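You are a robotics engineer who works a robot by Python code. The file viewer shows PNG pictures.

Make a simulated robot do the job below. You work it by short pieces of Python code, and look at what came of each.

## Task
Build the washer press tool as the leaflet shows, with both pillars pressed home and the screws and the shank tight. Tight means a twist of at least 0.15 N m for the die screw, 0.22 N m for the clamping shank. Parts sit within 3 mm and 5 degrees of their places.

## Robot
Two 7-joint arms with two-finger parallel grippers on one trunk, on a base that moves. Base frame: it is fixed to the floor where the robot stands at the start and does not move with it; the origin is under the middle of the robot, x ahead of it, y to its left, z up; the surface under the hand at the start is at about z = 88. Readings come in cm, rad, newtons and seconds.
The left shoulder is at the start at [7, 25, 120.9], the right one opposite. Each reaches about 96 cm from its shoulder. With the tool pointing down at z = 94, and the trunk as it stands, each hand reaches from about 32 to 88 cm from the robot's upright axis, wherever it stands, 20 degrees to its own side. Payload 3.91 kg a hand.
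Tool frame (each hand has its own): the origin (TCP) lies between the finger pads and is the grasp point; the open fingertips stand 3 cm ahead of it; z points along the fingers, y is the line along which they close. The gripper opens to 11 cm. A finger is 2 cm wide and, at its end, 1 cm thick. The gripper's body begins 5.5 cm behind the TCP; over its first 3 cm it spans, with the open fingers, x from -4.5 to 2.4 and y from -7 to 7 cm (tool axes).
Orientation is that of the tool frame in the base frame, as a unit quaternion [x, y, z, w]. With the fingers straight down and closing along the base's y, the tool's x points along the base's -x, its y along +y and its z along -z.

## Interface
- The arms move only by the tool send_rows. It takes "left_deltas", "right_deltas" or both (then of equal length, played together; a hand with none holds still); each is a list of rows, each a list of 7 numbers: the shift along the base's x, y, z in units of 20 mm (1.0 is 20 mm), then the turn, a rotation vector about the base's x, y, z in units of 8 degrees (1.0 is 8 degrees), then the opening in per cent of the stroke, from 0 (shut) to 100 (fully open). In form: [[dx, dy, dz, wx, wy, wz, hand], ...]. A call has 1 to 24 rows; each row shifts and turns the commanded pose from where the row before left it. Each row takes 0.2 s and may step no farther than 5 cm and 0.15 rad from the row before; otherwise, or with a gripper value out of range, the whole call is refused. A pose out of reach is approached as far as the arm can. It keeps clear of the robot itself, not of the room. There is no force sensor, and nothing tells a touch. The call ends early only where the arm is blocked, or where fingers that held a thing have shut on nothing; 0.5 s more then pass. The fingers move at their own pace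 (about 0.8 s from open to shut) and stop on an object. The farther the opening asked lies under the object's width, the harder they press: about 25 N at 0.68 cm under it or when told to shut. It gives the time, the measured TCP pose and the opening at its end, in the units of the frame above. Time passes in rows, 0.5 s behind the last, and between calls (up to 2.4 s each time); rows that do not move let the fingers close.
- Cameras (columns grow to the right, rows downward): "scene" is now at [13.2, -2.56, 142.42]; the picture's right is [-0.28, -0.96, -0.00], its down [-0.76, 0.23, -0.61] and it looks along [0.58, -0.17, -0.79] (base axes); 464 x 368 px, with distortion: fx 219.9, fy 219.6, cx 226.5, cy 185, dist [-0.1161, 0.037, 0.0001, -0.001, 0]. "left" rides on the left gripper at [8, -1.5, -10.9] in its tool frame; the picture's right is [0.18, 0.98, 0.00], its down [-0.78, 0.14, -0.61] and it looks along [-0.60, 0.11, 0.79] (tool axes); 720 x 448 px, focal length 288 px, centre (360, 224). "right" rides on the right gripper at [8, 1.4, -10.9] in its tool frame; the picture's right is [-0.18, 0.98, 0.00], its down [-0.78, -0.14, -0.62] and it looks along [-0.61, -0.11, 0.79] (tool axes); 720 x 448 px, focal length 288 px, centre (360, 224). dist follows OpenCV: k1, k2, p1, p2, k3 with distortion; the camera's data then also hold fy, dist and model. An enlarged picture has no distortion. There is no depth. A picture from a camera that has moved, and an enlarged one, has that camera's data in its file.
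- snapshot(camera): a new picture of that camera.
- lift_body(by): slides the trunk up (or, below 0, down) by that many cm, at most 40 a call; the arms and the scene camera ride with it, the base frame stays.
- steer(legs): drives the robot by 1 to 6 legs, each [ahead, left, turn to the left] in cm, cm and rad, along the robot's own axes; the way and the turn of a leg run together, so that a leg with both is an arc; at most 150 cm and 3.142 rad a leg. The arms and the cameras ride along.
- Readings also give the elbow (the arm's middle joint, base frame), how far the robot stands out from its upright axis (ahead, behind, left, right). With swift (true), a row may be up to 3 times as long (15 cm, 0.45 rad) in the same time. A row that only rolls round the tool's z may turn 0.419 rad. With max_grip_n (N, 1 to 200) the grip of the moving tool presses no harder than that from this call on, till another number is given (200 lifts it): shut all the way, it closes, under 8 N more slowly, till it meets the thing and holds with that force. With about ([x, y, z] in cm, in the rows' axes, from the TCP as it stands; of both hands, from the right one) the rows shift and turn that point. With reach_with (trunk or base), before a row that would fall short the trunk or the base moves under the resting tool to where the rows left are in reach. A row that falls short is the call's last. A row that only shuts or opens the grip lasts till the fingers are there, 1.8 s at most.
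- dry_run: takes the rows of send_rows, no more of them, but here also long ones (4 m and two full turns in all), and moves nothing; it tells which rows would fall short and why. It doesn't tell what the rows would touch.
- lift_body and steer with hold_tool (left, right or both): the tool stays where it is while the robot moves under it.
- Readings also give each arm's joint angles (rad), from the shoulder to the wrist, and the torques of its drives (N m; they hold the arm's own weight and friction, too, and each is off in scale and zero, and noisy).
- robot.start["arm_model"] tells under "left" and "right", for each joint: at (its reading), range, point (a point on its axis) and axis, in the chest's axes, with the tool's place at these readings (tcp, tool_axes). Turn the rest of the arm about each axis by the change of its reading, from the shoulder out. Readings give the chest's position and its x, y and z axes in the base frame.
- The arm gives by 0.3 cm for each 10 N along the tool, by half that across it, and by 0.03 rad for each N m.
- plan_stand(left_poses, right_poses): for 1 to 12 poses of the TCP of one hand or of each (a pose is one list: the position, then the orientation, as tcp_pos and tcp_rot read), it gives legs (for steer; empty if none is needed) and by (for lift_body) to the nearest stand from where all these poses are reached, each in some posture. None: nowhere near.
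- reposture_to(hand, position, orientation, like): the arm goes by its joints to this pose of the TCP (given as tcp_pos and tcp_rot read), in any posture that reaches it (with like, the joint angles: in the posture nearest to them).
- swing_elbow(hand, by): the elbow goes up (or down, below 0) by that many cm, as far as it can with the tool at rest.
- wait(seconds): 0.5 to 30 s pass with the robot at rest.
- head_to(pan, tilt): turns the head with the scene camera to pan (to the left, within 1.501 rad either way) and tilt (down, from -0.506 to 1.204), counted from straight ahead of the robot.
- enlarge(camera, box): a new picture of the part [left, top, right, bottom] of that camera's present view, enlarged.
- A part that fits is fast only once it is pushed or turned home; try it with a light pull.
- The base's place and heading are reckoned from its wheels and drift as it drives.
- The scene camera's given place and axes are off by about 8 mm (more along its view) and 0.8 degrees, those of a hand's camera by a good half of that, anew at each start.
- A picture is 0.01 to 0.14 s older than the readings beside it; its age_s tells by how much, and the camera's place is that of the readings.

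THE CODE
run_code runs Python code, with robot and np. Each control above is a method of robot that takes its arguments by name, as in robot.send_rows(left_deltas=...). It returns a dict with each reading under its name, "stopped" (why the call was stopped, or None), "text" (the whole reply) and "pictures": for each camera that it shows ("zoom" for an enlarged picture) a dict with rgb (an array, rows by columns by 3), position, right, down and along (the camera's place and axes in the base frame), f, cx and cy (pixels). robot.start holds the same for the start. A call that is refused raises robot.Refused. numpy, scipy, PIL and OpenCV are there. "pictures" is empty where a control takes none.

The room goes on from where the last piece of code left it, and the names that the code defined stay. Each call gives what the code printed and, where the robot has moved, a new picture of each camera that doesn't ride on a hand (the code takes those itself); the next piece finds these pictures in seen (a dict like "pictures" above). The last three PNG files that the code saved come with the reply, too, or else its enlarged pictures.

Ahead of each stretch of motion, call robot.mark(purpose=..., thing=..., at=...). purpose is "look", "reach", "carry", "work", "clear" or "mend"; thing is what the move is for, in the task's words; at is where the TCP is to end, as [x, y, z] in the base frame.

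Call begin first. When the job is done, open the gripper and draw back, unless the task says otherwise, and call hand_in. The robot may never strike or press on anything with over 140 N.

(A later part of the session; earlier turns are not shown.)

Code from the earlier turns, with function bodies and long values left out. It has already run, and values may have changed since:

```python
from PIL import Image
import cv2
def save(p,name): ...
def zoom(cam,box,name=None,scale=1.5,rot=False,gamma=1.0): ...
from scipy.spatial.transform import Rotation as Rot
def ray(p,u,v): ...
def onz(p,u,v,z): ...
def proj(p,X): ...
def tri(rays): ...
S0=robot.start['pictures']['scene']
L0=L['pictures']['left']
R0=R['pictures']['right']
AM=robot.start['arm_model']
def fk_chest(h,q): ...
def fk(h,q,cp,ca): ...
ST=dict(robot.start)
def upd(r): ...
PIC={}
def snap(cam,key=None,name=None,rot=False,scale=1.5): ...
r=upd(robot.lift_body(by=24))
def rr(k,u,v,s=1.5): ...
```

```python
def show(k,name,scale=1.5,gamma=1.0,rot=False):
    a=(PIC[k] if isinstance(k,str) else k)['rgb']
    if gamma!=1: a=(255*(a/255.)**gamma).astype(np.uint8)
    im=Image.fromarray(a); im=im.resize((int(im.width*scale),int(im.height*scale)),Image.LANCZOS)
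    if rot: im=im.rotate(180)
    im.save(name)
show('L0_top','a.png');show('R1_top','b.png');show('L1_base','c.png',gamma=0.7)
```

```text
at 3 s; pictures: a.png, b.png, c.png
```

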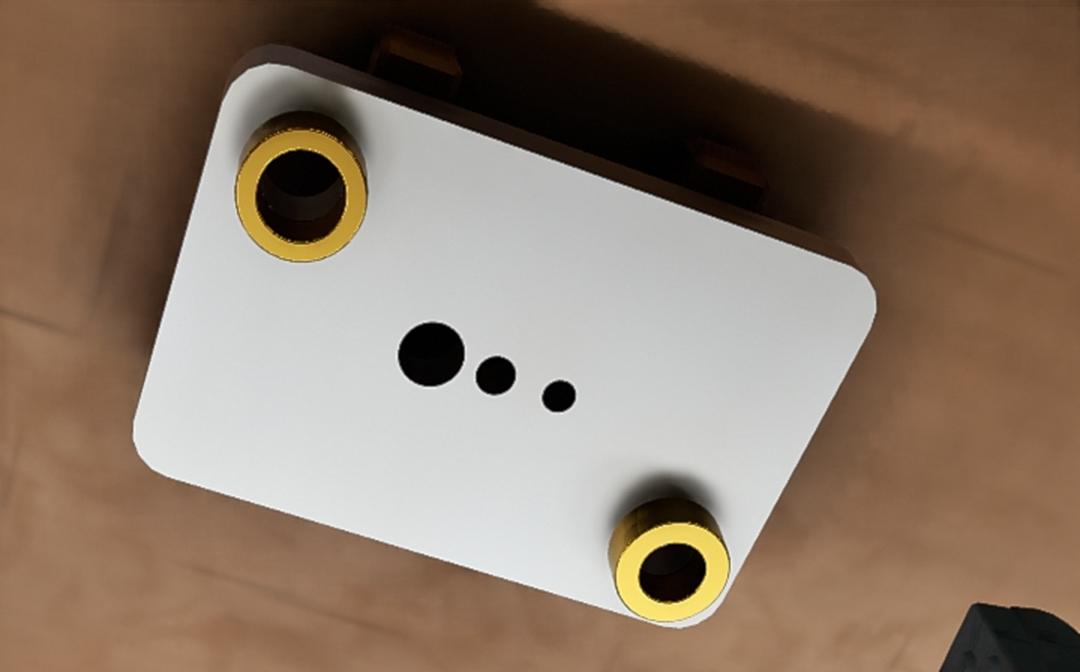

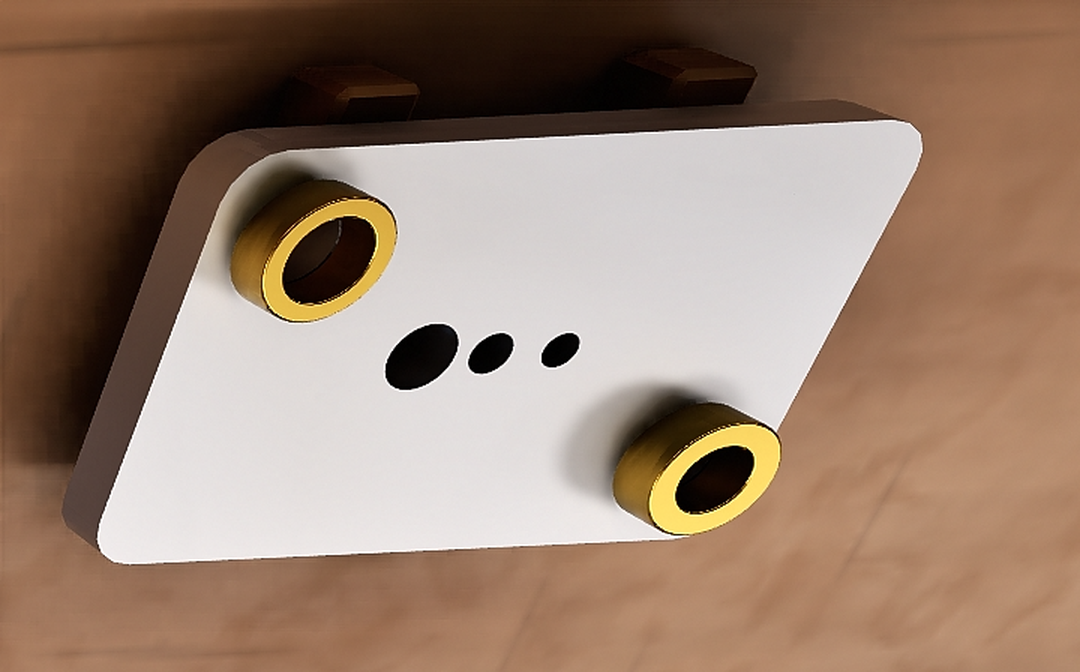

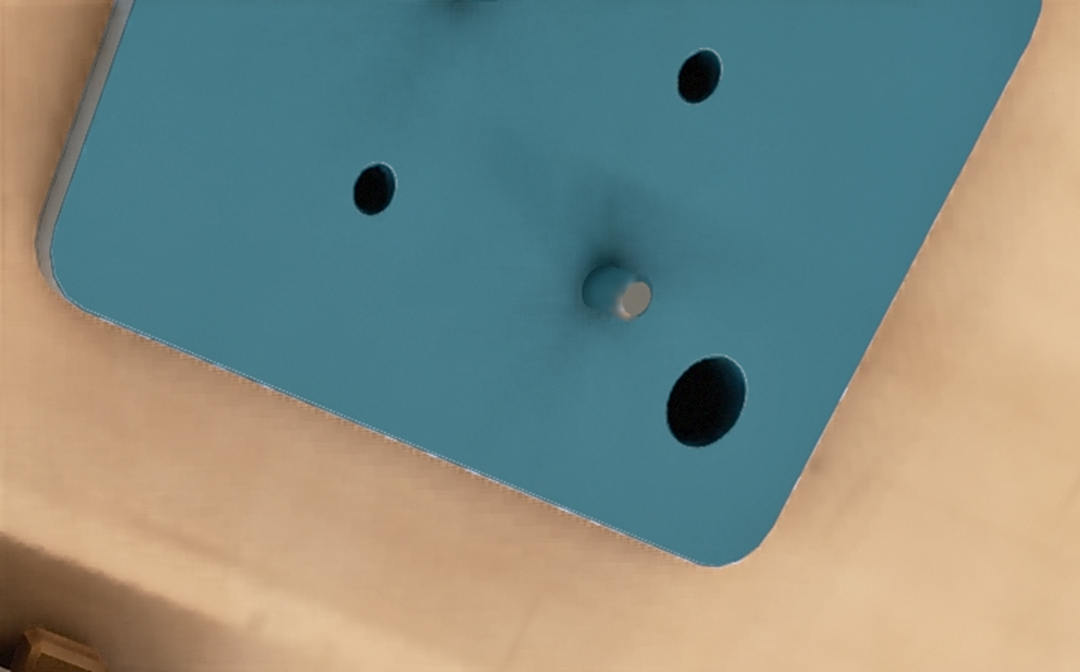

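```python
show('R1_base','a.png',gamma=0.7);show('L1_die','b.png')
PIC['S1_top']=zoom('scene',[143,190,221,252],'c.png',scale=2)
PIC['S1_base']=zoom('scene',[120,240,198,302]);PIC['S1_die']=zoom('scene',[165,145,243,207])
```

```text
at 3 s; pictures: a.png, b.png, c.png
```

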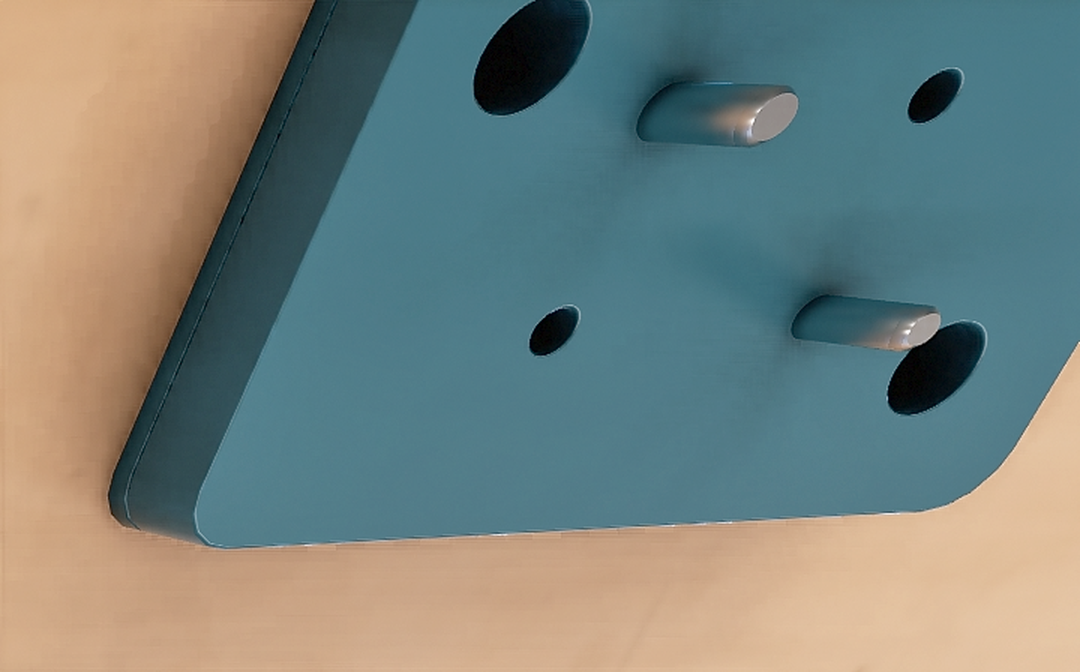

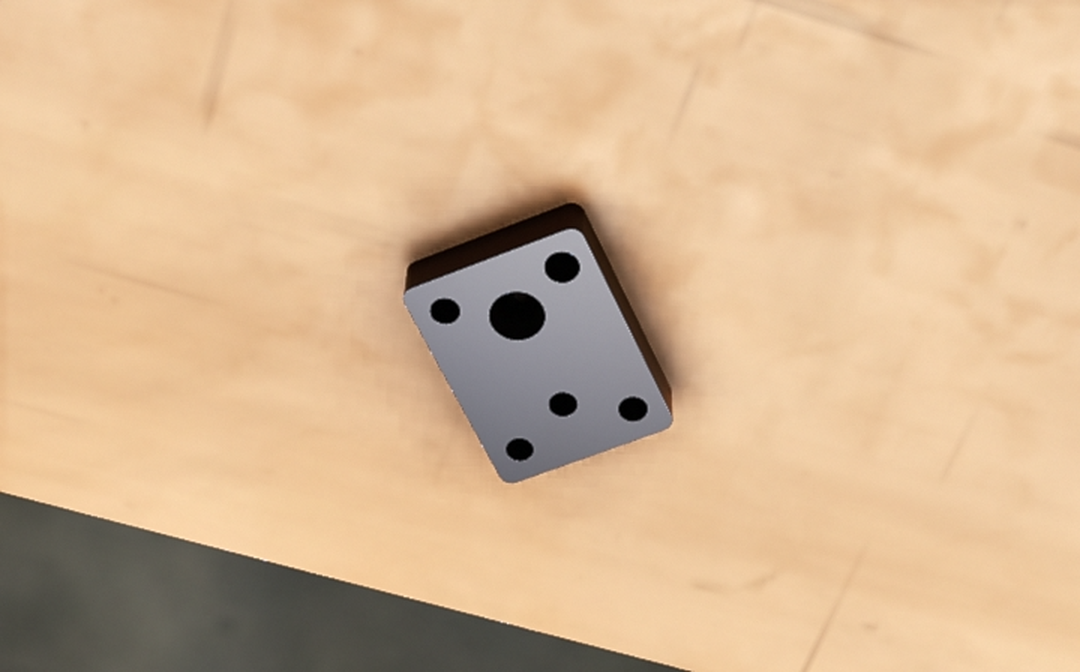

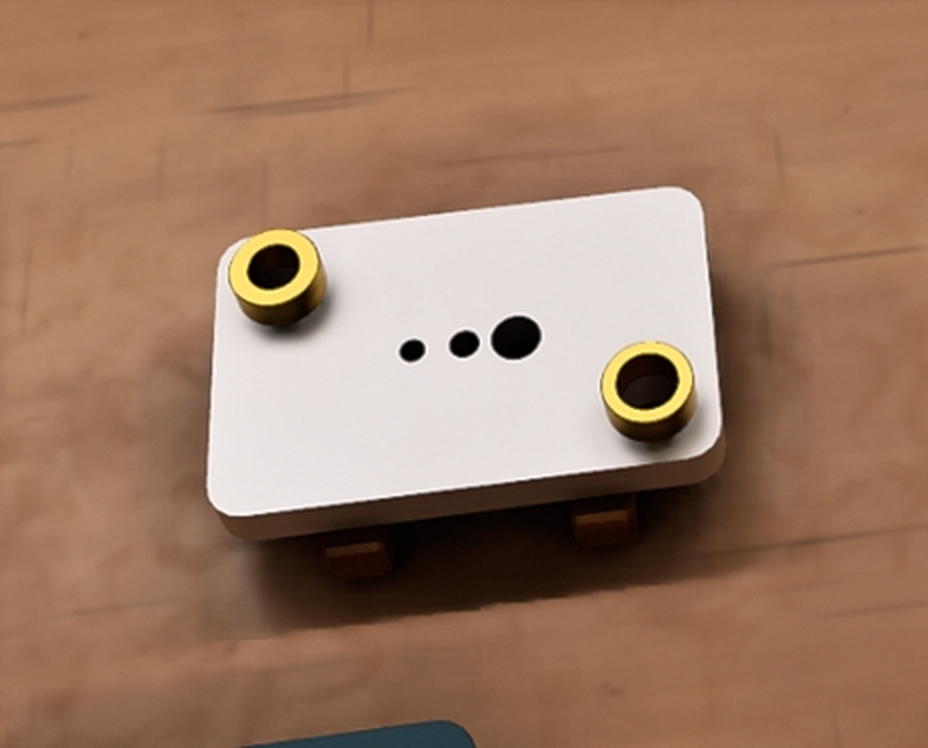

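```python
for n,(a,b) in dict(bushB=((301,195),(330,260)),bushS=((672,572),(715,479)),hb=((431.5,354),(422,356)),hc=((495.5,375),(490.5,353)),hs=((559,395.5),(560.5,350))).items():
    print(n,tri([rr('L0_top',*a),rr('R1_top',*b)]))
for n,(a,b) in dict(holeS=((707,401),(938,367)),scrA=((375,188),(555,330)),scrB=((700,75),(936,95)),dowS=((636,298),(923,329))).items():
    print(n,tri([rr('L1_base',*a),rr('R1_base',*b)]))
zt=tri([rr('L0_top',495.5,375),rr('R1_top',490.5,353)])[0][2]
def oz(k,u,v,z,s=1.5): return onz(PIC[k] if isinstance(k,str) else k,u/s,v/s,z)
E=[oz('L0_top',*uv,zt) for uv in [(290,66),(850,266),(160,474),(660,623),(220,104),(134,425),(874,322),(735,580)]]
for e in E: print(e)
d=E[1]-E[0]; d/=np.linalg.norm(d); print('w',np.cross(d,E[2]-E[0]),np.cross(d,E[3]-E[0]),'l',d@(E[6]-E[4]),np.degrees(np.arctan2(d[1],d[0])))
for uv in [(445,310.5),(562,267),(633,408.5),(519,449),(517,315),(563,404)]: print(oz('L1_die',*uv,89.8))
```

```text
bushB (array([54.021, -3.422, 92.641]), [0.10689048862006112, 0.1068904886200455])
bushS (array([61.936,  8.032, 92.304]), [0.287536544291873, 0.2875365442918631])
hb (array([57.714,  0.557, 91.098]), [0.18962232654140482, 0.18962232654138433])
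hc (array([57.999,  2.308, 90.996]), [0.19891572192600096, 0.19891572192598805])
hs (array([58.27 ,  4.072, 90.931]), [0.20378862879214965, 0.20378862879213633])
holeS (array([44.894, 19.695, 89.229]), [0.03327786077069702, 0.033277860770703306])
scrA (array([42.524, 10.874, 89.519]), [0.01993342009783765, 0.019933420097826556])
scrB (array([39.453, 16.995, 89.31 ]), [0.03111047584604112, 0.031110475846047664])
dowS (array([43.325, 16.433, 91.885]), [0.0018892704128662834, 0.0018892704128726564])
[51.816 -4.108 90.996]
[53.927 10.259 90.996]
[62.482 -5.893 90.996]
[64.551  8.621 90.996]
[52.921 -5.582 90.996]
[61.214 -6.723 90.996]
[55.167 11.368 90.996]
[62.849 10.277 90.996]
w [  0.      0.    -10.812] [  0.      0.    -10.749] l 17.096459235283024 81.6409104389625
[82.46  -2.498 89.8  ]
[80.375  0.698 89.8  ]
[84.903  3.674 89.8  ]
[87.001  0.46  89.8  ]
[82.236 -0.355 89.8  ]
[85.119  1.529 89.8  ]
at 3 s; pictures: none, as the robot has not moved
```

```python
from scipy.optimize import least_squares
R_DOWN=Rot.from_quat([0,1,0,0]).as_matrix()
def Rz(d): return Rot.from_euler('z',d,degrees=True).as_matrix()
def Ryaw(d): return Rz(d)@R_DOWN
def ik(h,p,R,q0,cp,ca,ez=None):
    rng=np.array(AM[h]['range'])
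    def f(q):
        P,RR,pts,_=fk(h,q,cp,ca)
        r=[*(P-p),*(30*Rot.from_matrix(RR@R.T).as_rotvec()),*(0.01*(q-q0))]
        if ez is not None: r.append(0.05*(pts[3][2]-ez))
        return r
    s=least_squares(f,np.clip(q0,rng[:,0]+.03,rng[:,1]-.03),bounds=(rng[:,0]+.02,rng[:,1]-.02))
    return s.x,np.linalg.norm(s.fun[:6]),fk(h,s.x,cp,ca)[2]
LT=np.array([[46.7,-24.8,114.2],[41.0,-66.6,114.4]])
def segd(a,b,c,d):
    t=np.linspace(0,1,60)[:,None]
    return np.linalg.norm((a+t*(b-a))[:,None]-(c+t*(d-c))[None],axis=2).min()
for bx,by,hd in [(3,-5,35),(2,-10,35)]:
    cp=np.array([bx,by,144.9])+Rz(hd)@[0.45,-0.25,0]; ca=Rz(hd).T
    print('stand',bx,by,hd)
    for n,p,yaw in [('pil',(52.5,-47.4,101),-98),('scr',(49.2,-71.5,94.5),-98),('key',(63.3,-68.7,101),-98),('die',(83.7,0.6,91.3),-147),('yel',(59.3,-40,91.3),-98),('yel2',(59.3,-40,91.3),-278),('base',(41,14,93),-98),('base2',(41,14,93),-278),('top',(58,2.3,92),-98)]:
        for ez in (135,150):
            q,e,pts=ik('right',np.array(p,float),Ryaw(yaw),np.array([1.2,1.0,-0.3,1.3,-1.0,1.0,0]),cp,ca,ez)
            print(n,ez,q,round(e,2),pts[3],'clr',round(segd(pts[3],pts[5],*LT),1))
```

```text
stand 3 -5 35
pil 135 [ 1.91   2.309 -2.374  1.954 -2.015  1.177 -0.992] 0.0 [ 21.117 -60.167 135.004] clr 9.1
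pil 150 [ 1.12   1.958 -2.098  1.954 -1.818  0.638 -0.75 ] 0.0 [ 34.458 -59.537 150.005] clr 10.5
scr 135 [-0.775  1.657 -1.095  1.257  0.689  0.478 -2.982] 0.04 [ 47.613 -53.16  145.618] clr 8.9
scr 150 [ 0.963  1.732 -2.54   1.259 -0.006  0.405 -2.518] 0.01 [ 41.583 -56.963 146.731] clr 8.5
key 135 [ 2.062  2.088 -2.362  1.148 -1.653  1.158 -1.648] 0.0 [ 30.699 -59.485 135.003] clr 14.3
key 150 [-0.405  1.749 -1.123  1.148 -0.071  0.59  -2.255] 0.0 [ 48.299 -52.279 149.636] clr 22.2
die 135 [ 1.326  0.486 -2.394  0.747 -0.924  0.808  0.123] 0.0 [ 61.557 -15.94  134.986] clr 27.0
die 150 [ 1.363  0.448 -2.546  0.751 -0.756  0.766  0.074] 0.05 [ 61.57  -14.492 135.987] clr 28.2
yel 135 [-0.862  1.232  0.104  1.716 -1.996  0.862 -0.686] 0.0 [ 37.807 -57.351 135.   ] clr 9.1
yel 150 [ 1.446  1.538 -2.546  1.716 -1.851  0.495 -0.473] 0.01 [ 47.907 -52.882 143.13 ] clr 12.9
yel2 135 [-0.862  1.232  0.104  1.717 -1.996  0.863  2.456] 0.0 [ 37.807 -57.35  134.997] clr 9.1
yel2 150 [ 1.446  1.538 -2.546  1.717 -1.851  0.495  2.67 ] 0.01 [ 47.91  -52.879 143.13 ] clr 12.9
base 135 [ 1.339  0.295 -2.247  1.781 -2.025  0.924  0.899] 0.0 [ 59.651  -8.285 134.996] clr 28.0
base 150 [ 1.54   0.08  -2.546  1.781 -1.916  0.635  1.071] 0.02 [ 57.05   -0.267 142.22 ] clr 34.3
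base2 135 [ 0.154  0.175 -0.657  1.768 -2.842  1.779  2.982] 2.39 [ 32.872 -21.77  106.145] clr 16.1
base2 150 [ 0.154  0.175 -0.657  1.768 -2.842  1.779  2.982] 2.39 [ 32.88  -21.768 106.147] clr 16.1
top 135 [ 1.269  0.736 -2.112  1.69  -1.96   0.886  0.337] 0.0 [ 61.718 -25.695 134.995] clr 20.3
top 150 [ 1.528  0.538 -2.546  1.69  -1.812  0.593  0.478] 0.02 [ 62.908 -17.472 141.971] clr 25.1
stand 2 -10 35
pil 135 [ 1.948  2.222 -2.454  2.016 -2.054  1.179 -0.826] 0.0 [ 23.667 -65.193 135.004] clr 9.3
pil 150 [ 0.967  1.865 -1.95   2.016 -1.908  0.643 -0.537] 0.0 [ 37.469 -63.111 150.006] clr 10.5
scr 135 [ 1.904  2.317 -2.417  1.41  -1.733  0.959 -1.578] 0.0 [ 19.702 -65.142 135.002] clr 5.5
scr 150 [ 0.513  1.722 -2.086  1.41  -0.021  0.294 -2.445] 0.0 [ 42.559 -60.749 148.337] clr 8.8
key 135 [ 2.061  2.088 -2.374  1.286 -1.708  1.161 -1.497] 0.0 [ 29.684 -64.488 135.003] clr 14.2
key 150 [ 0.375  1.754 -1.584  1.286 -0.702  0.586 -1.779] 0.0 [ 43.319 -60.081 149.991] clr 21.6
die 135 [ 1.283  0.313 -2.546  0.497 -0.649  0.88   0.013] 0.01 [ 58.449 -14.806 132.648] clr 24.0
die 150 [ 1.288  0.317 -2.546  0.51  -0.654  0.874  0.019] 0.1 [ 58.546 -14.908 132.842] clr 24.2
yel 135 [-0.587  1.308 -0.195  1.746 -2.024  0.864 -0.531] 0.0 [ 40.761 -60.475 135.003] clr 10.2
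yel 150 [ 1.46   1.439 -2.546  1.746 -1.911  0.521 -0.308] 0.01 [ 49.883 -55.265 142.734] clr 13.3
yel2 135 [-0.587  1.308 -0.196  1.746 -2.025  0.864  2.611] 0.0 [ 40.762 -60.474 135.   ] clr 10.2
yel2 150 [ 1.46   1.439 -2.546  1.746 -1.911  0.521  2.834] 0.01 [ 49.886 -55.262 142.733] clr 13.3
base 135 [ 1.342  0.208 -2.216  1.64  -1.907  0.918  0.801] 0.0 [ 57.316 -10.047 134.996] clr 26.4
base 150 [ 1.552 -0.012 -2.546  1.641 -1.702  0.6    0.91 ] 0.02 [ 53.986  -2.226 142.7  ] clr 33.3
base2 135 [ 0.254  0.095 -0.683  1.625 -2.842  1.761  2.982] 2.56 [ 33.204 -21.878 106.772] clr 15.6
base2 150 [ 0.254  0.094 -0.683  1.625 -2.842  1.761  2.982] 2.56 [ 33.212 -21.87  106.775] clr 15.6
top 135 [ 1.296  0.615 -2.122  1.577 -1.863  0.881  0.312] 0.0 [ 60.946 -25.786 134.996] clr 20.0
top 150 [ 1.532  0.418 -2.546  1.578 -1.641  0.581  0.394] 0.02 [ 61.151 -17.744 142.026] clr 24.6
at 3 s; pictures: none, as the robot has not moved
```

```python
th=np.radians(28); M=np.array([[np.sin(th),-(1-np.cos(th))],[1-np.cos(th),np.sin(th)]])/th
al=np.linalg.solve(M,[3.5,-3.0]); print(al)
robot.mark(purpose='reach',thing='pillar (stand within reach of all parts)',at=list(map(float,Rz(28)@[34.2,-47.3,145.5]+[3.5,-3,0])))
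r=upd(robot.steer(legs=[[float(al[0]),float(al[1]),float(th)]])); print(r['text'])
snap('left','L2','a.png',scale=1);snap('right','R2','b.png',scale=1)
```

```text
[ 2.697 -3.795]
t: 5.9
left_tcp_pos: [49.4, 17.26, 145.71]
left_tcp_rot: [-0.24, 0.971, 0.0, -0.001]
left_finger_gap: 10.99
left_joint angles: [1.918, 0.244, -1.459, 1.663, -1.215, 1.728, -1.676]
left_joint torques: [33.41, 1.74, 6.37, -0.96, -0.36, -0.35, -0.27]
left_elbow: [27.07, 46.59, 158.31]
right_tcp_pos: [55.72, -28.86, 145.44]
right_tcp_rot: [-0.24, 0.971, 0.0, 0.0]
right_finger_gap: 11.0
right_joint angles: [0.696, 1.782, -0.195, 2.161, -1.133, 1.887, -2.574]
right_joint torques: [2.73, 14.59, 7.5, -2.17, 0.07, 0.17, -0.04]
right_elbow: [36.38, -58.26, 152.28]
trunk travel left (down, up): [-88.4, 5.6]
robot x, y, heading: [3.32, -2.88, 0.481]
stands out: [54.5, 29.0, 38.9, 72.4]
chest position: [3.89, -2.97, 144.88]
chest axes: [[0.8854, 0.4649, -0.003], [-0.4649, 0.8854, 0.0018], [0.0035, -0.0002, 1.0]]
head pan, tilt: [-0.288, 0.913]
at 6 s; pictures: scene, a.png, b.png
```

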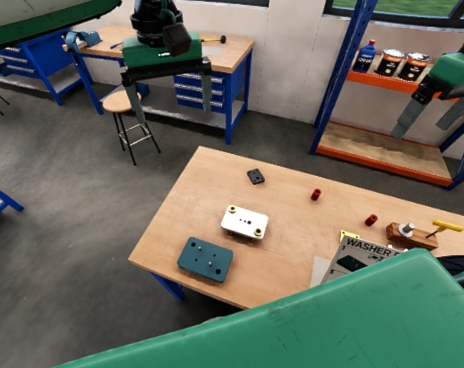

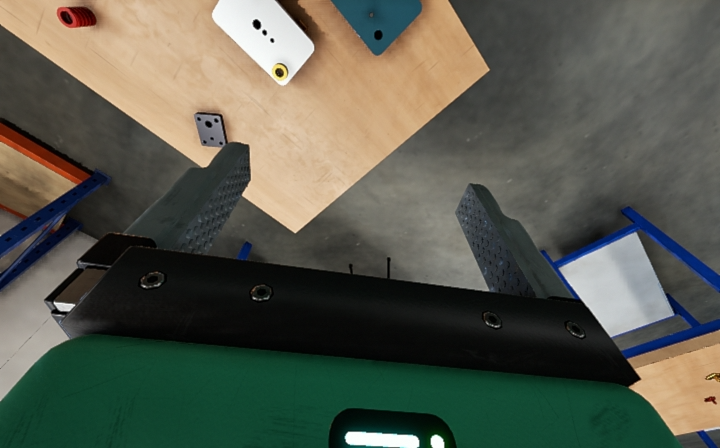

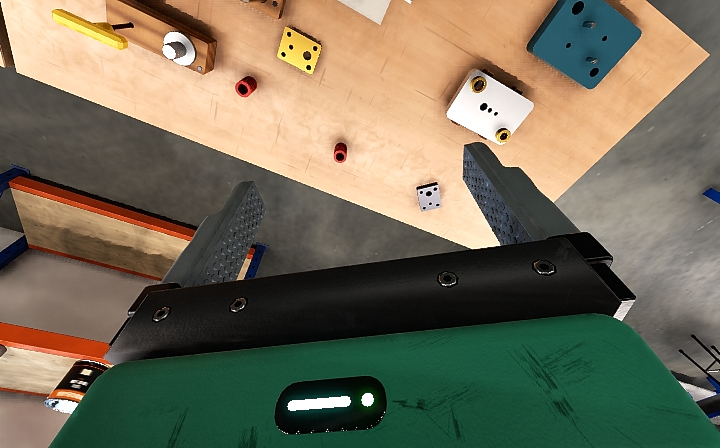

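```python
from scipy.ndimage import map_coordinates, gaussian_filter
CAL={c:np.zeros(7) for c in('left','right','scene')}   # rotvec, shift (cam axes), focal scale
def Rc(p):
    U,_,Vt=np.linalg.svd(np.stack([p['right'],p['down'],p['along']],1)); return U@Vt
def cor(p,cam,extra=None):
    c=CAL[cam]; R=Rc(p); q=dict(p); pos=np.array(p['position'])+R@c[3:6]; R=R@Rot.from_rotvec(c[:3]).as_matrix()
    if extra is not None: R=Rot.from_rotvec(extra[:3]).as_matrix()@R; pos=pos+extra[3:]
    q.update(position=pos,right=R[:,0],down=R[:,1],along=R[:,2],f=p['f']*(1+c[6]))
    if 'fy' in p: q['fy']=p['fy']*(1+c[6])
    return q
SIZE=dict(left=(720,448),right=(720,448),scene=(464,368))
def zat(cam,X,w=120,key=None,name=None,full=None,**kw):
    p=full if full is not None else snap(cam)
    u,v=proj(cor(p,cam),np.array(X,float)); W,H=SIZE[cam]; h=int(round(w*H/W))
    l=int(np.clip(round(u-w/2),0,W-w)); t=int(np.clip(round(v-h/2),0,H-h))
    z=zoom(cam,[l,t,l+w,t+h],name,**kw)
    if key: PIC[key]=z
    return z
def samp(img,uv):
    return np.stack([map_coordinates(img[...,c],[uv[:,1]-.5,uv[:,0]-.5],order=1,cval=np.nan) for c in range(3)],1)
def fitcirc(p,c,r,pol=1,band=0.35,arc=None,fixr=False,its=4,ch=None):
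    """pol=+1: darker inside, -1: brighter inside, 0: any"""
    img=gaussian_filter(p['rgb'].astype(float),(0.7,0.7,0)); c=np.array(c,float)
    a=np.radians(np.linspace(0,360,72,endpoint=False) if arc is None else np.linspace(arc[0],arc[1],60))
    D=np.stack([np.cos(a),np.sin(a),0*a],1)
    for it in range(its):
        rs=np.linspace(max(r-band,0.03),r+band,81)
        X=c+D[:,None,:]*rs[None,:,None]
        I=samp(img,proj(p,X.reshape(-1,3))).reshape(len(a),81,3)
        g=np.gradient(I,axis=1)
        g=np.linalg.norm(g,axis=2) if pol==0 else pol*(g@np.array(ch if ch is not None else [1,1,1.]))
        ok=~np.isnan(g).any(1)
        if ok.sum()<15: return None
        g=gaussian_filter(g[ok],(0,1.5)); k=g.argmax(1); P=c[:2]+D[ok,:2]*rs[k][:,None]
        r0=r
        s=least_squares(lambda x:np.linalg.norm(P-x[:2],axis=1)-(r0 if fixr else x[2]),[c[0],c[1],r],loss='cauchy',f_scale=0.02)
        c[:2]=s.x[:2]; r=r0 if fixr else s.x[2]; band=max(band*0.55,0.06)
    return dict(c=c,r=r,res=float(np.median(abs(s.fun))),n=int(ok.sum()),P=np.c_[P,np.full(len(P),c[2])])
def draw(p,name,circles=(),pts=(),lines=(),scale=1.5,gamma=0.8,rot=False):
    a=(255*(p['rgb']/255.)**gamma).astype(np.uint8); a=cv2.resize(a,None,fx=scale,fy=scale,interpolation=cv2.INTER_CUBIC)
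    t=np.linspace(0,2*np.pi,49)
    for c,r in circles:
        uv=proj(p,np.array(c)+r*np.stack([np.cos(t),np.sin(t),0*t],1))*scale-.5
        for u in uv: cv2.circle(a,tuple(int(x) for x in np.round(u*16)),12,(0,255,0),-1,cv2.LINE_AA,4)
    for X in pts:
        u=proj(p,np.array(X))*scale-.5; cv2.circle(a,tuple(int(x) for x in np.round(u*16)),24,(255,0,255),-1,cv2.LINE_AA,4)
    for Ls in lines:
        uv=proj(p,np.array(Ls))*scale-.5; cv2.polylines(a,[np.round(uv*16).astype(np.int32)],False,(0,255,255),1,cv2.LINE_AA,4)
    if rot: a=a[::-1,::-1]
    if name: Image.fromarray(a).save(name)
    return a
for k,X in dict(base=(41,14,90),top=(58,2.3,91.5),die=(83.7,.6,89.8),yel=(59.3,-40,89.3),sp2=(68.4,-49,92),sp1=(75.7,-25.6,92),shank=(64.5,-62,96),key=(63.3,-68.7,100)).items():
    zat('right',X,key='R2_'+k)
    if k in('base','top','die','sp1'): zat('left',X,key='L2_'+k)
    if k in('base','top','die','sp1','sp2'): zat('scene',X,w=78,key='S2_'+k)
print({k:v for k,v in PIC['R2_base'].items() if k!='rgb'});print({k:v for k,v in PIC['R2'].items() if k!='rgb'})
show('R2_base','a.png');show('R2_top','b.png');show('R2_yel','c.png')
```

```text
{'position': array([ 47.87, -31.46, 156.38]), 'right': array([-0.298,  0.955,  0.   ]), 'down': array([0.753, 0.235, 0.615]), 'along': array([ 0.587,  0.183, -0.788]), 'f': 1723.5, 'cx': -1019.8, 'cy': 1296.2, 'age_s': 0.039}
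{'position': array([ 47.87, -31.46, 156.38]), 'right': array([-0.298,  0.955,  0.   ]), 'down': array([0.753, 0.235, 0.615]), 'along': array([ 0.587,  0.183, -0.788]), 'f': 288.5, 'cx': 360.0, 'cy': 224.0, 'age_s': 0.039}
at 6 s; pictures: a.png, b.png, c.png
```

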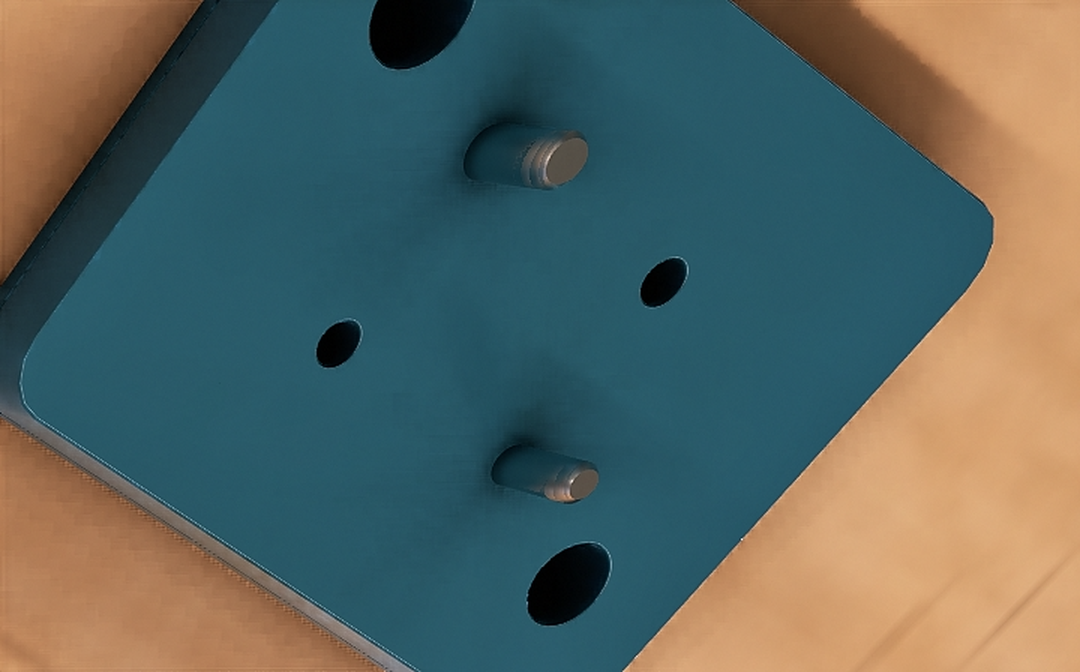

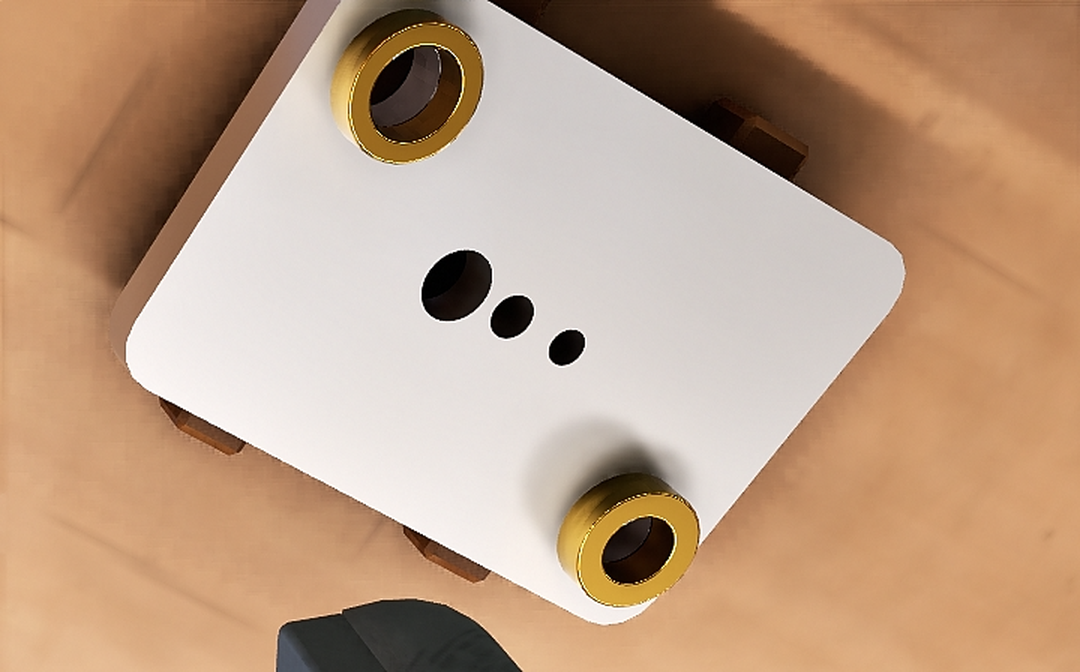

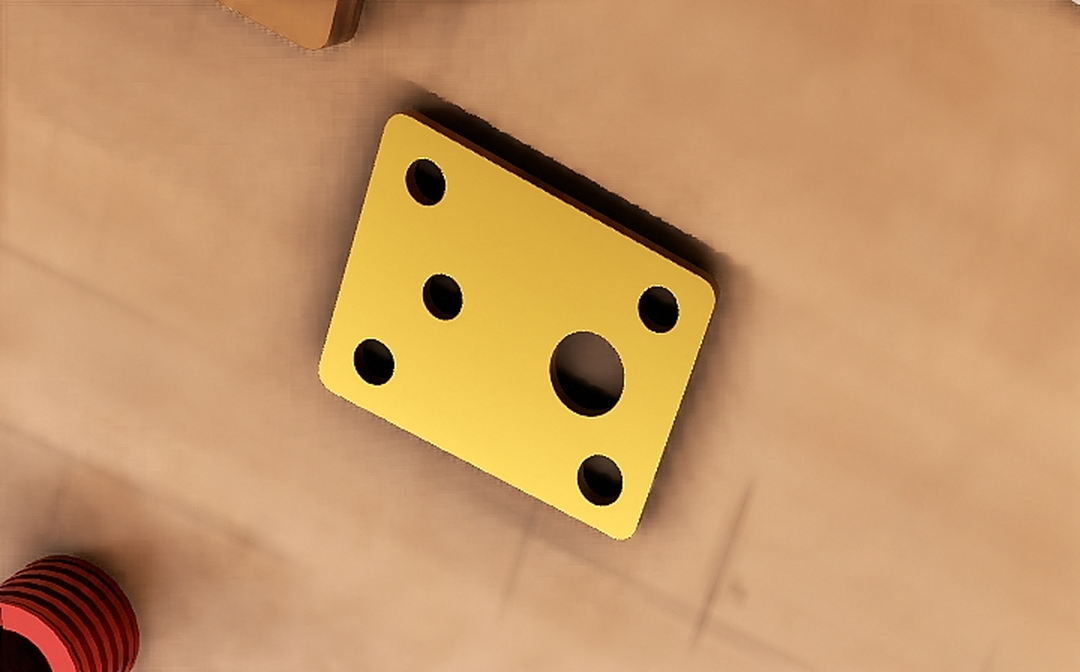

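```python
zat('right',(38,10,90),key='R2_base2')
PT=dict(t_hb=(57.7,.56,91.1),t_hc=(58,2.3,91.1),t_hs=(58.27,4.07,91.1),t_bB=(54.02,-3.42,92.6),t_bS=(61.94,8.03,92.6),
 b_S=(44.9,19.7,89.6),b_B=(37.05,8.2,89.6),b_sA=(42.52,10.87,89.6),b_sB=(39.45,17,89.6),
 d_1=(82.46,-2.5,89.3),d_2=(80.38,.7,89.3),d_3=(84.9,3.67,89.3),d_4=(87,.46,89.3),d_B=(82.24,-.36,89.3),d_S=(85.12,1.53,89.3),
 y_B=(59.57,-38.25,89.3),y_S=(59.06,-41.59,89.3),y_1=(57,-42.3,89.3),y_2=(57.87,-36.97,89.3),y_3=(61.6,-37.54,89.3),y_4=(60.74,-42.87,89.3),
 p_S=(52.53,-47.41,101.1),p_B=(51.75,-52.79,101.1),k_top=(64.5,-60.36,98.1))
PT={k:np.array(v,float) for k,v in PT.items()}
RAD=dict(t_hb=.85,t_hc=.5,t_hs=.43,t_bB=1,t_bS=.85,b_S=.85,b_B=1,b_sA=.43,b_sB=.43,d_1=.43,d_2=.48,d_3=.43,d_4=.43,d_B=.82,d_S=.43,y_B=.82,y_S=.43,y_1=.43,y_2=.43,y_3=.48,y_4=.43,p_S=.65,p_B=.8,k_top=1.05)
POL={k:1 for k in PT}; POL.update(p_S=-1,p_B=-1,k_top=-1)
CAMOF=dict(L='left',R='right',S='scene')
OBS={}; VIEW={}; VEX={}
def P_(key):
    v=key.split('_')[0]; return cor(PIC[key],CAMOF[key[0]],VEX.get(v))
def addobs(key,n,X,p=None):
    p=p or P_(key); v=key.split('_')[0]; u=proj(p,X); p0=PIC[key]
    OBS[(v,n)]=np.array([(u[0]-p0['cx'])/p0['f'],(u[1]-p0['cy'])/p0.get('fy',p0['f'])]); VIEW[v]=(np.array(p0['position']),Rc(p0))
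def observe(key,names,search=1.5,verbose=True,add=True,maxres=0.02):
    p=P_(key); H,W=p['rgb'].shape[:2]
    if isinstance(names,str): names=[n for n in PT if n.startswith(names)]
    g=gaussian_filter(np.log(p['rgb'].astype(float).sum(2)+30),1.0)
    a=np.linspace(0,2*np.pi,24,endpoint=False); D=np.stack([np.cos(a),np.sin(a),0*a],1)
    s=np.arange(-search,search+1e-6,0.08); O=np.array([[x,y,0] for x in s for y in s]); sc=np.zeros(len(O))
    for n in names:
        v=[]
        for dr in(-.1,.1):
            uv=proj(p,(PT[n]+O[:,None]+D*(RAD[n]+dr)).reshape(-1,3)); v.append(map_coordinates(g,[uv[:,1]-.5,uv[:,0]-.5],order=1,cval=np.nan).reshape(len(O),-1))
        sc+=np.nan_to_num(np.clip(POL[n]*(v[1]-v[0]),-.6,.6)).mean(1)
    o=O[sc.argmax()]; out={}
    for n in names:
        u=proj(p,PT[n]+o)
        if not(8<u[0]<W-8 and 8<u[1]<H-8): continue
        f=fitcirc(p,PT[n]+o,RAD[n],POL[n],band=0.22)
        if f is None or f['n']<50: continue
        good=f['res']<maxres and abs(f['r']-RAD[n])<0.12
        if good:
            out[n]=f
            if add: addobs(key,n,f['c'],p)
        if verbose: print(key,n,f['c'],'r %.3f res %.3f n %d'%(f['r'],f['res'],f['n']),'' if good else 'REJ')
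    return out
for key,g in [('L0_top','t_'),('L1_top','t_'),('R1_top','t_'),('S1_top','t_'),('R2_top','t_'),('L2_top','t_'),('S2_top','t_'),
  ('L0_base','b_'),('L1_base','b_'),('R1_base','b_'),('S1_base','b_'),('R2_base','b_'),('R2_base2','b_'),('S2_base','b_'),('L2_base','b_S'),
  ('L1_die','d_'),('S1_die','d_'),('R2_die','d_'),('L2_die','d_'),('S2_die','d_'),('L0_yel','y_'),('L1_rack','y_'),('R1_rack','y_'),('R2_yel','y_'),('L1_rack','p_'),('R1_rack','p_'),('L1_rack','k_'),('R1_rack','k_'),('R2_shank','k_')]:
    observe(key,g)
```

```text
L0_top t_hb [57.933  0.543 91.1  ] r 0.845 res 0.008 n 72 
L0_top t_hc [58.191  2.286 91.1  ] r 0.512 res 0.006 n 72 
L0_top t_hs [58.446  4.031 91.1  ] r 0.430 res 0.005 n 72 
L0_top t_bB [54.205 -3.426 92.6  ] r 1.061 res 0.009 n 72 
L0_top t_bS [62.154  7.98  92.6  ] r 0.906 res 0.008 n 72 
L1_top t_hb [57.67   0.445 91.1  ] r 0.834 res 0.004 n 72 
L1_top t_hc [57.92   2.165 91.1  ] r 0.505 res 0.005 n 72 
L1_top t_hs [58.169  3.887 91.1  ] r 0.424 res 0.005 n 72 
L1_top t_bB [53.989 -3.469 92.6  ] r 1.030 res 0.009 n 72 
L1_top t_bS [61.819  7.778 92.6  ] r 0.890 res 0.009 n 72 
R1_top t_hb [57.531  0.54  91.1  ] r 0.828 res 0.007 n 72 
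R1_top t_hc [57.754  2.232 91.1  ] r 0.506 res 0.007 n 72 
R1_top t_hs [57.972  3.921 91.1  ] r 0.431 res 0.007 n 72 
R1_top t_bB [53.953 -3.4   92.6  ] r 1.039 res 0.009 n 72 
R1_top t_bS [61.484  7.716 92.6  ] r 0.888 res 0.011 n 72 
S1_top t_hb [57.437  0.921 91.1  ] r 0.812 res 0.012 n 72 
S1_top t_hc [57.696  2.613 91.1  ] r 0.490 res 0.011 n 72 
S1_top t_hs [57.937  4.306 91.1  ] r 0.402 res 0.012 n 72 
S1_top t_bB [53.773 -2.939 92.6  ] r 1.018 res 0.011 n 72 
S1_top t_bS [61.493  8.136 92.6  ] r 0.865 res 0.014 n 72 
R2_top t_hb [57.548 -0.177 91.1  ] r 0.834 res 0.004 n 72 
R2_top t_hc [57.783  1.521 91.1  ] r 0.512 res 0.006 n 72 
R2_top t_hs [58.023  3.223 91.1  ] r 0.428 res 0.006 n 72 
R2_top t_bB [53.924 -4.099 92.6  ] r 1.020 res 0.006 n 72 
R2_top t_bS [61.61   7.028 92.6  ] r 0.867 res 0.012 n 72 
L2_top t_hb [57.67  -0.834 91.1  ] r 0.839 res 0.004 n 72 
L2_top t_hc [57.932  0.888 91.1  ] r 0.512 res 0.003 n 72 
L2_top t_hs [58.199  2.61  91.1  ] r 0.429 res 0.004 n 72 
L2_top t_bS [61.891  6.506 92.6  ] r 0.899 res 0.009 n 51 
S2_top t_hb [57.012  0.101 91.1  ] r 0.813 res 0.012 n 72 
S2_top t_hc [57.263  1.787 91.1  ] r 0.487 res 0.011 n 72 
S2_top t_hs [57.525  3.476 91.1  ] r 0.411 res 0.007 n 72 
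S2_top t_bB [53.353 -3.724 92.6  ] r 1.022 res 0.011 n 72 
S2_top t_bS [61.09   7.287 92.6  ] r 0.863 res 0.012 n 72 
L0_base b_S [45.052 19.932 89.6  ] r 0.880 res 0.009 n 72 
L0_base b_sA [42.608 11.131 89.6  ] r 0.453 res 0.008 n 72 
L0_base b_sB [39.499 17.272 89.6  ] r 0.454 res 0.008 n 72 
L1_base b_S [44.938 19.537 89.6  ] r 0.864 res 0.007 n 72 
L1_base b_sA [42.537 10.862 89.6  ] r 0.447 res 0.005 n 72 
L1_base b_sB [39.471 16.912 89.6  ] r 0.444 res 0.005 n 72 
R1_base b_S [44.791 19.318 89.6  ] r 0.860 res 0.012 n 72 
R1_base b_B [37.189  8.146 89.6  ] r 1.008 res 0.006 n 57 
R1_base b_sA [42.543 10.783 89.6  ] r 0.448 res 0.010 n 72 
R1_base b_sB [39.439 16.689 89.6  ] r 0.446 res 0.009 n 72 
S1_base b_S [45.11  19.729 89.6  ] r 0.851 res 0.015 n 72 
S1_base b_B [37.34   8.565 89.6  ] r 0.995 res 0.011 n 72 
S1_base b_sA [42.717 11.163 89.6  ] r 0.440 res 0.011 n 72 
S1_base b_sB [39.719 17.135 89.6  ] r 0.437 res 0.013 n 72 
R2_base b_S [44.828 18.664 89.6  ] r 0.861 res 0.009 n 72 
R2_base b_sA [42.492 10.11  89.6  ] r 0.442 res 0.007 n 72 
R2_base b_sB [39.432 16.05  89.6  ] r 0.445 res 0.009 n 72 
R2_base2 b_S [44.817 18.658 89.6  ] r 0.850 res 0.010 n 50 
R2_base2 b_B [37.091  7.498 89.6  ] r 1.013 res 0.008 n 72 
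R2_base2 b_sA [42.492 10.111 89.6  ] r 0.445 res 0.008 n 72 
R2_base2 b_sB [39.434 16.053 89.6  ] r 0.444 res 0.007 n 72 
S2_base b_S [44.752 18.942 89.6  ] r 0.848 res 0.011 n 72 
S2_base b_B [36.947  7.858 89.6  ] r 1.003 res 0.008 n 72 
S2_base b_sA [42.354 10.404 89.6  ] r 0.420 res 0.009 n 72 
S2_base b_sB [39.368 16.391 89.6  ] r 0.436 res 0.009 n 72 
L2_base b_S [45.077 18.316 89.6  ] r 0.863 res 0.006 n 72 
L1_die d_1 [82.78  -2.475 89.3  ] r 0.443 res 0.010 n 72 
L1_die d_2 [80.671  0.748 89.3  ] r 0.520 res 0.009 n 72 
L1_die d_3 [85.245  3.748 89.3  ] r 0.443 res 0.008 n 72 
L1_die d_4 [87.355  0.531 89.3  ] r 0.417 res 0.010 n 72 
L1_die d_B [82.573 -0.304 89.3  ] r 0.838 res 0.007 n 72 
L1_die d_S [85.453  1.584 89.3  ] r 0.432 res 0.010 n 72 
S1_die d_1 [81.802 -1.926 89.3  ] r 0.417 res 0.019 n 72 
S1_die d_2 [79.755  1.257 89.3  ] r 0.506 res 0.014 n 72 
S1_die d_3 [84.258  4.211 89.3  ] r 0.417 res 0.019 n 72 
S1_die d_4 [86.282  1.047 89.3  ] r 0.385 res 0.012 n 72 
S1_die d_B [81.607  0.222 89.3  ] r 0.807 res 0.019 n 72 
S1_die d_S [84.452  2.074 89.3  ] r 0.411 res 0.021 n 72 REJ
R2_die d_1 [82.493 -3.193 89.3  ] r 0.453 res 0.007 n 72 
R2_die d_2 [80.377 -0.026 89.3  ] r 0.528 res 0.007 n 72 
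R2_die d_3 [84.877  2.958 89.3  ] r 0.451 res 0.009 n 72 
R2_die d_4 [86.988 -0.21  89.3  ] r 0.429 res 0.010 n 72 
R2_die d_B [82.265 -1.058 89.3  ] r 0.844 res 0.006 n 72 
R2_die d_S [85.101  0.825 89.3  ] r 0.441 res 0.008 n 72 
L2_die d_1 [82.848 -3.789 89.3  ] r 0.448 res 0.007 n 72 
L2_die d_2 [80.752 -0.543 89.3  ] r 0.525 res 0.005 n 72 
L2_die d_3 [85.365  2.428 89.3  ] r 0.447 res 0.006 n 72 
L2_die d_4 [87.458 -0.817 89.3  ] r 0.420 res 0.009 n 72 
L2_die d_B [82.652 -1.618 89.3  ] r 0.845 res 0.006 n 72 
L2_die d_S [85.553  0.254 89.3  ] r 0.437 res 0.007 n 72 
S2_die d_1 [81.297 -2.82  89.3  ] r 0.418 res 0.014 n 72 
S2_die d_2 [79.268  0.352 89.3  ] r 0.491 res 0.014 n 72 
S2_die d_3 [83.771  3.275 89.3  ] r 0.401 res 0.021 n 72 REJ
S2_die d_4 [85.779  0.108 89.3  ] r 0.387 res 0.013 n 72 
S2_die d_B [81.109 -0.698 89.3  ] r 0.811 res 0.018 n 72 
S2_die d_S [83.946  1.141 89.3  ] r 0.403 res 0.020 n 72 REJ
L0_yel y_B [ 59.595 -38.266  89.3  ] r 0.838 res 0.007 n 72 
L0_yel y_S [ 59.046 -41.643  89.3  ] r 0.432 res 0.009 n 72 
L0_yel y_1 [ 56.992 -42.326  89.3  ] r 0.418 res 0.007 n 72 
L0_yel y_2 [ 57.869 -36.961  89.3  ] r 0.440 res 0.007 n 72 
L0_yel y_3 [ 61.651 -37.579  89.3  ] r 0.517 res 0.010 n 72 
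L0_yel y_4 [ 60.769 -42.944  89.3  ] r 0.440 res 0.008 n 72 
L1_rack y_B [ 59.526 -38.189  89.3  ] r 0.829 res 0.013 n 72 
L1_rack y_S [ 58.988 -41.562  89.3  ] r 0.416 res 0.013 n 72 
L1_rack y_1 [ 56.944 -42.243  89.3  ] r 0.401 res 0.014 n 72 
L1_rack y_2 [ 57.807 -36.891  89.3  ] r 0.423 res 0.012 n 72 
L1_rack y_3 [ 61.576 -37.508  89.3  ] r 0.503 res 0.015 n 72 
L1_rack y_4 [ 60.709 -42.864  89.3  ] r 0.422 res 0.015 n 72 
R1_rack y_B [ 59.634 -38.261  89.3  ] r 0.823 res 0.011 n 72 
R1_rack y_S [ 59.146 -41.599  89.3  ] r 0.415 res 0.009 n 72 
R1_rack y_1 [ 57.151 -42.31   89.3  ] r 0.401 res 0.010 n 72 
R1_rack y_2 [ 57.933 -37.012  89.3  ] r 0.427 res 0.014 n 72 
R1_rack y_3 [ 61.649 -37.559  89.3  ] r 0.496 res 0.013 n 72 
R1_rack y_4 [ 60.881 -42.866  89.3  ] r 0.428 res 0.013 n 72 
R2_yel y_B [ 59.736 -38.944  89.3  ] r 0.840 res 0.004 n 72 
R2_yel y_S [ 59.215 -42.301  89.3  ] r 0.438 res 0.003 n 72 
R2_yel y_1 [ 57.189 -42.994  89.3  ] r 0.425 res 0.005 n 72 
R2_yel y_2 [ 58.017 -37.664  89.3  ] r 0.447 res 0.006 n 72 
R2_yel y_3 [ 61.761 -38.252  89.3  ] r 0.523 res 0.005 n 72 
R2_yel y_4 [ 60.935 -43.579  89.3  ] r 0.450 res 0.005 n 72 
L1_rack p_S [ 52.424 -47.32  101.1  ] r 0.661 res 0.009 n 72 
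L1_rack p_B [ 51.634 -52.774 101.1  ] r 0.810 res 0.007 n 65 
R1_rack p_S [ 52.719 -47.441 101.1  ] r 0.659 res 0.011 n 72 
R1_rack p_B [ 52.017 -52.836 101.1  ] r 0.805 res 0.012 n 72 
L1_rack k_top [ 64.452 -60.269  98.1  ] r 1.055 res 0.012 n 72 
R1_rack k_top [ 64.634 -60.445  98.1  ] r 1.033 res 0.011 n 72 
R2_shank k_top [ 64.831 -61.14   98.1  ] r 1.043 res 0.005 n 72
at 6 s; pictures: 079_zoom.png
```

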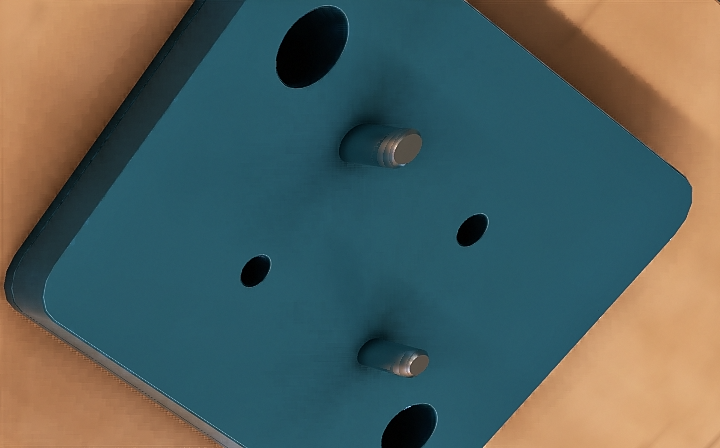

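```python
from scipy.sparse import lil_matrix
OLD={'L0','R0','S0','L1','R1','S1'}
PLANES=[['t_hb','t_hc','t_hs'],['t_bB','t_bS'],['b_S','b_B','b_sA','b_sB'],['d_1','d_2','d_3','d_4','d_B','d_S'],['y_B','y_S','y_1','y_2','y_3','y_4']]
DRIFT=np.zeros(3); SIG=dict(rot=0.0012,pos=0.05,px=0.00015,f=0.004)
def ba(verbose=True):
    global DRIFT
    vs=sorted({v for v,n in OBS}); ns=sorted({n for v,n in OBS}); cams=['left','right','scene']
    vi={v:i for i,v in enumerate(vs)}; ni={n:i for i,n in enumerate(ns)}
    keys=list(OBS); ov=np.array([vi[v] for v,n in keys]); on=np.array([ni[n] for v,n in keys]); U=np.array([OBS[k] for k in keys])
    vc=np.array([cams.index(CAMOF[v[0]]) for v in vs]); old=np.array([v in OLD for v in vs])
    P0=np.array([VIEW[v][0] for v in vs]); R0_=np.array([VIEW[v][1] for v in vs]); X0=np.array([PT[n] for n in ns])
    sg=np.where(vc[ov]==2,2,1)[:,None]*SIG['px']
    pl=[(ni[g[0]],ni[n]) for g in ([m for m in G if m in ni] for G in PLANES) if g for n in g[1:]]
    pa=np.array([a for a,b in pl]); pb=np.array([b for a,b in pl])
    def unpack(x): return x[:21].reshape(3,7),x[21:24],x[24:24+6*len(vs)].reshape(-1,6),x[24+6*len(vs):].reshape(-1,3)
    def poses(C,D,E):
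        P=P0+np.einsum('vij,vj->vi',R0_,C[vc,3:6]); R=R0_@Rot.from_rotvec(C[vc,:3]).as_matrix(); Pb,Rb=P,R
        R=Rot.from_rotvec(E[:,:3]).as_matrix()@R; P=P+E[:,3:]
        Rd=Rz(np.degrees(D[2])); R[old]=Rd@R[old]; P[old]=P[old]@Rd.T+[D[0],D[1],0]
        return P,R,Pb,Rb
    def f(x):
        C,D,E,X=unpack(x); P,R,_,_=poses(C,D,E)
        c=np.einsum('oji,oj->oi',R[ov],X[on]-P[ov]); u=c[:,:2]/c[:,2:]*(1+C[vc[ov],6:7])
        return np.r_[((u-U)/sg).ravel(),(C/np.array([[.006]*3+[.3]*3+[SIG['f']]]*2+[[.012]*3+[.7]*3+[SIG['f']]])).ravel(),D/[1,1,.02],(E/([SIG['rot']]*3+[SIG['pos']]*3)).ravel(),(X[pa,2]-X[pb,2])/.004,((X-X0)/3).ravel()]
    x0=np.r_[np.concatenate([CAL[c] for c in cams]),DRIFT,np.zeros(6*len(vs)),X0.ravel()]
    s=least_squares(f,x0,x_scale='jac',max_nfev=25)
    C,D,E,X=unpack(s.x); sd=np.sqrt(np.diag(np.linalg.inv(s.jac.T@s.jac))); Cs,Ds,Es,Xs=unpack(sd)
    P,R,Pb,Rb=poses(C,D,E); DRIFT=D
    for i,c in enumerate(cams): CAL[c]=C[i].copy()
    for v,i in vi.items(): VEX[v]=np.r_[Rot.from_matrix(R[i]@Rb[i].T).as_rotvec(),P[i]-Pb[i]]
    for n,i in ni.items(): PT[n]=X[i].copy()
    res=s.fun[:2*len(keys)].reshape(-1,2); print('rms',res.std().round(2),'worst',[(keys[i],res[i].round(1)) for i in np.argsort(-np.abs(res).max(1))[:3]])
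    for i,c in enumerate(cams): print(c,'mrad',C[i,:3]*1e3,'cm',C[i,3:6],'f',C[i,6].round(4),'| sd',Cs[i,:3]*1e3,Cs[i,3:6],Cs[i,6].round(4))
    print('view noise rms mrad',(E[:,:3].std()*1e3).round(2),'cm',E[:,3:].std().round(3))
    if verbose:
        for n,i in ni.items():
            if verbose is True or n.startswith(verbose): print(n,X[i],Xs[i])
ba(); print(DRIFT)
```

```text
rms 0.32 worst [(('R2', 't_bB'), array([-0. ,  1.2])), (('R2', 'b_S'), array([-0.2,  1. ])), (('R2', 't_bS'), array([0.8, 1. ]))]
left mrad [ 0.345  6.65  -4.79 ] cm [-0.032  0.009  0.429] f 0.0001 | sd [1.414 2.436 2.962] [0.205 0.202 0.202] 0.0013
right mrad [-3.079  2.46   8.239] cm [ 0.085 -0.094 -0.228] f 0.0004 | sd [1.468 2.475 2.966] [0.204 0.205 0.205] 0.0013
scene mrad [ 6.945  0.2   -8.083] cm [ 0.159 -0.334 -0.369] f -0.0009 | sd [1.824 2.671 3.133] [0.242 0.228 0.289] 0.0028
view noise rms mrad 0.42 cm 0.022
b_B [37.337  7.446 91.011] [0.221 0.208 0.242]
b_S [45.003 18.469 91.011] [0.234 0.213 0.242]
b_sA [42.665 10.01  91.012] [0.223 0.207 0.242]
b_sB [39.676 15.907 91.011] [0.231 0.212 0.242]
d_1 [82.402 -2.943 89.829] [0.233 0.247 0.247]
d_2 [80.321  0.237 89.829] [0.232 0.243 0.247]
d_3 [84.839  3.201 89.829] [0.24  0.253 0.247]
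d_4 [86.917  0.023 89.829] [0.241 0.257 0.247]
d_B [82.196 -0.804 89.829] [0.234 0.247 0.247]
d_S [85.04   1.063 89.829] [0.239 0.253 0.247]
k_top [ 64.748 -61.113  97.25 ] [0.284 0.265 0.237]
p_B [ 51.759 -53.159 100.766] [0.261 0.243 0.229]
p_S [ 52.55  -47.72  100.768] [0.249 0.235 0.228]
t_bB [53.877 -3.95  93.627] [0.212 0.206 0.237]
t_bS [61.548  7.07  93.627] [0.222 0.215 0.237]
t_hb [57.458 -0.12  92.239] [0.216 0.21  0.239]
t_hc [57.703  1.562 92.24 ] [0.217 0.21  0.239]
t_hs [57.949  3.246 92.239] [0.218 0.211 0.239]
y_1 [ 57.018 -42.526  89.183] [0.245 0.234 0.243]
y_2 [ 57.884 -37.201  89.184] [0.236 0.228 0.243]
y_3 [ 61.635 -37.807  89.185] [0.239 0.232 0.243]
y_4 [ 60.767 -43.134  89.184] [0.248 0.238 0.243]
y_B [ 59.595 -38.49   89.184] [0.239 0.231 0.243]
y_S [ 59.053 -41.843  89.184] [0.245 0.234 0.243]
[-0.112 -0.239 -0.008]
at 6 s; pictures: none, as the robot has not moved
```

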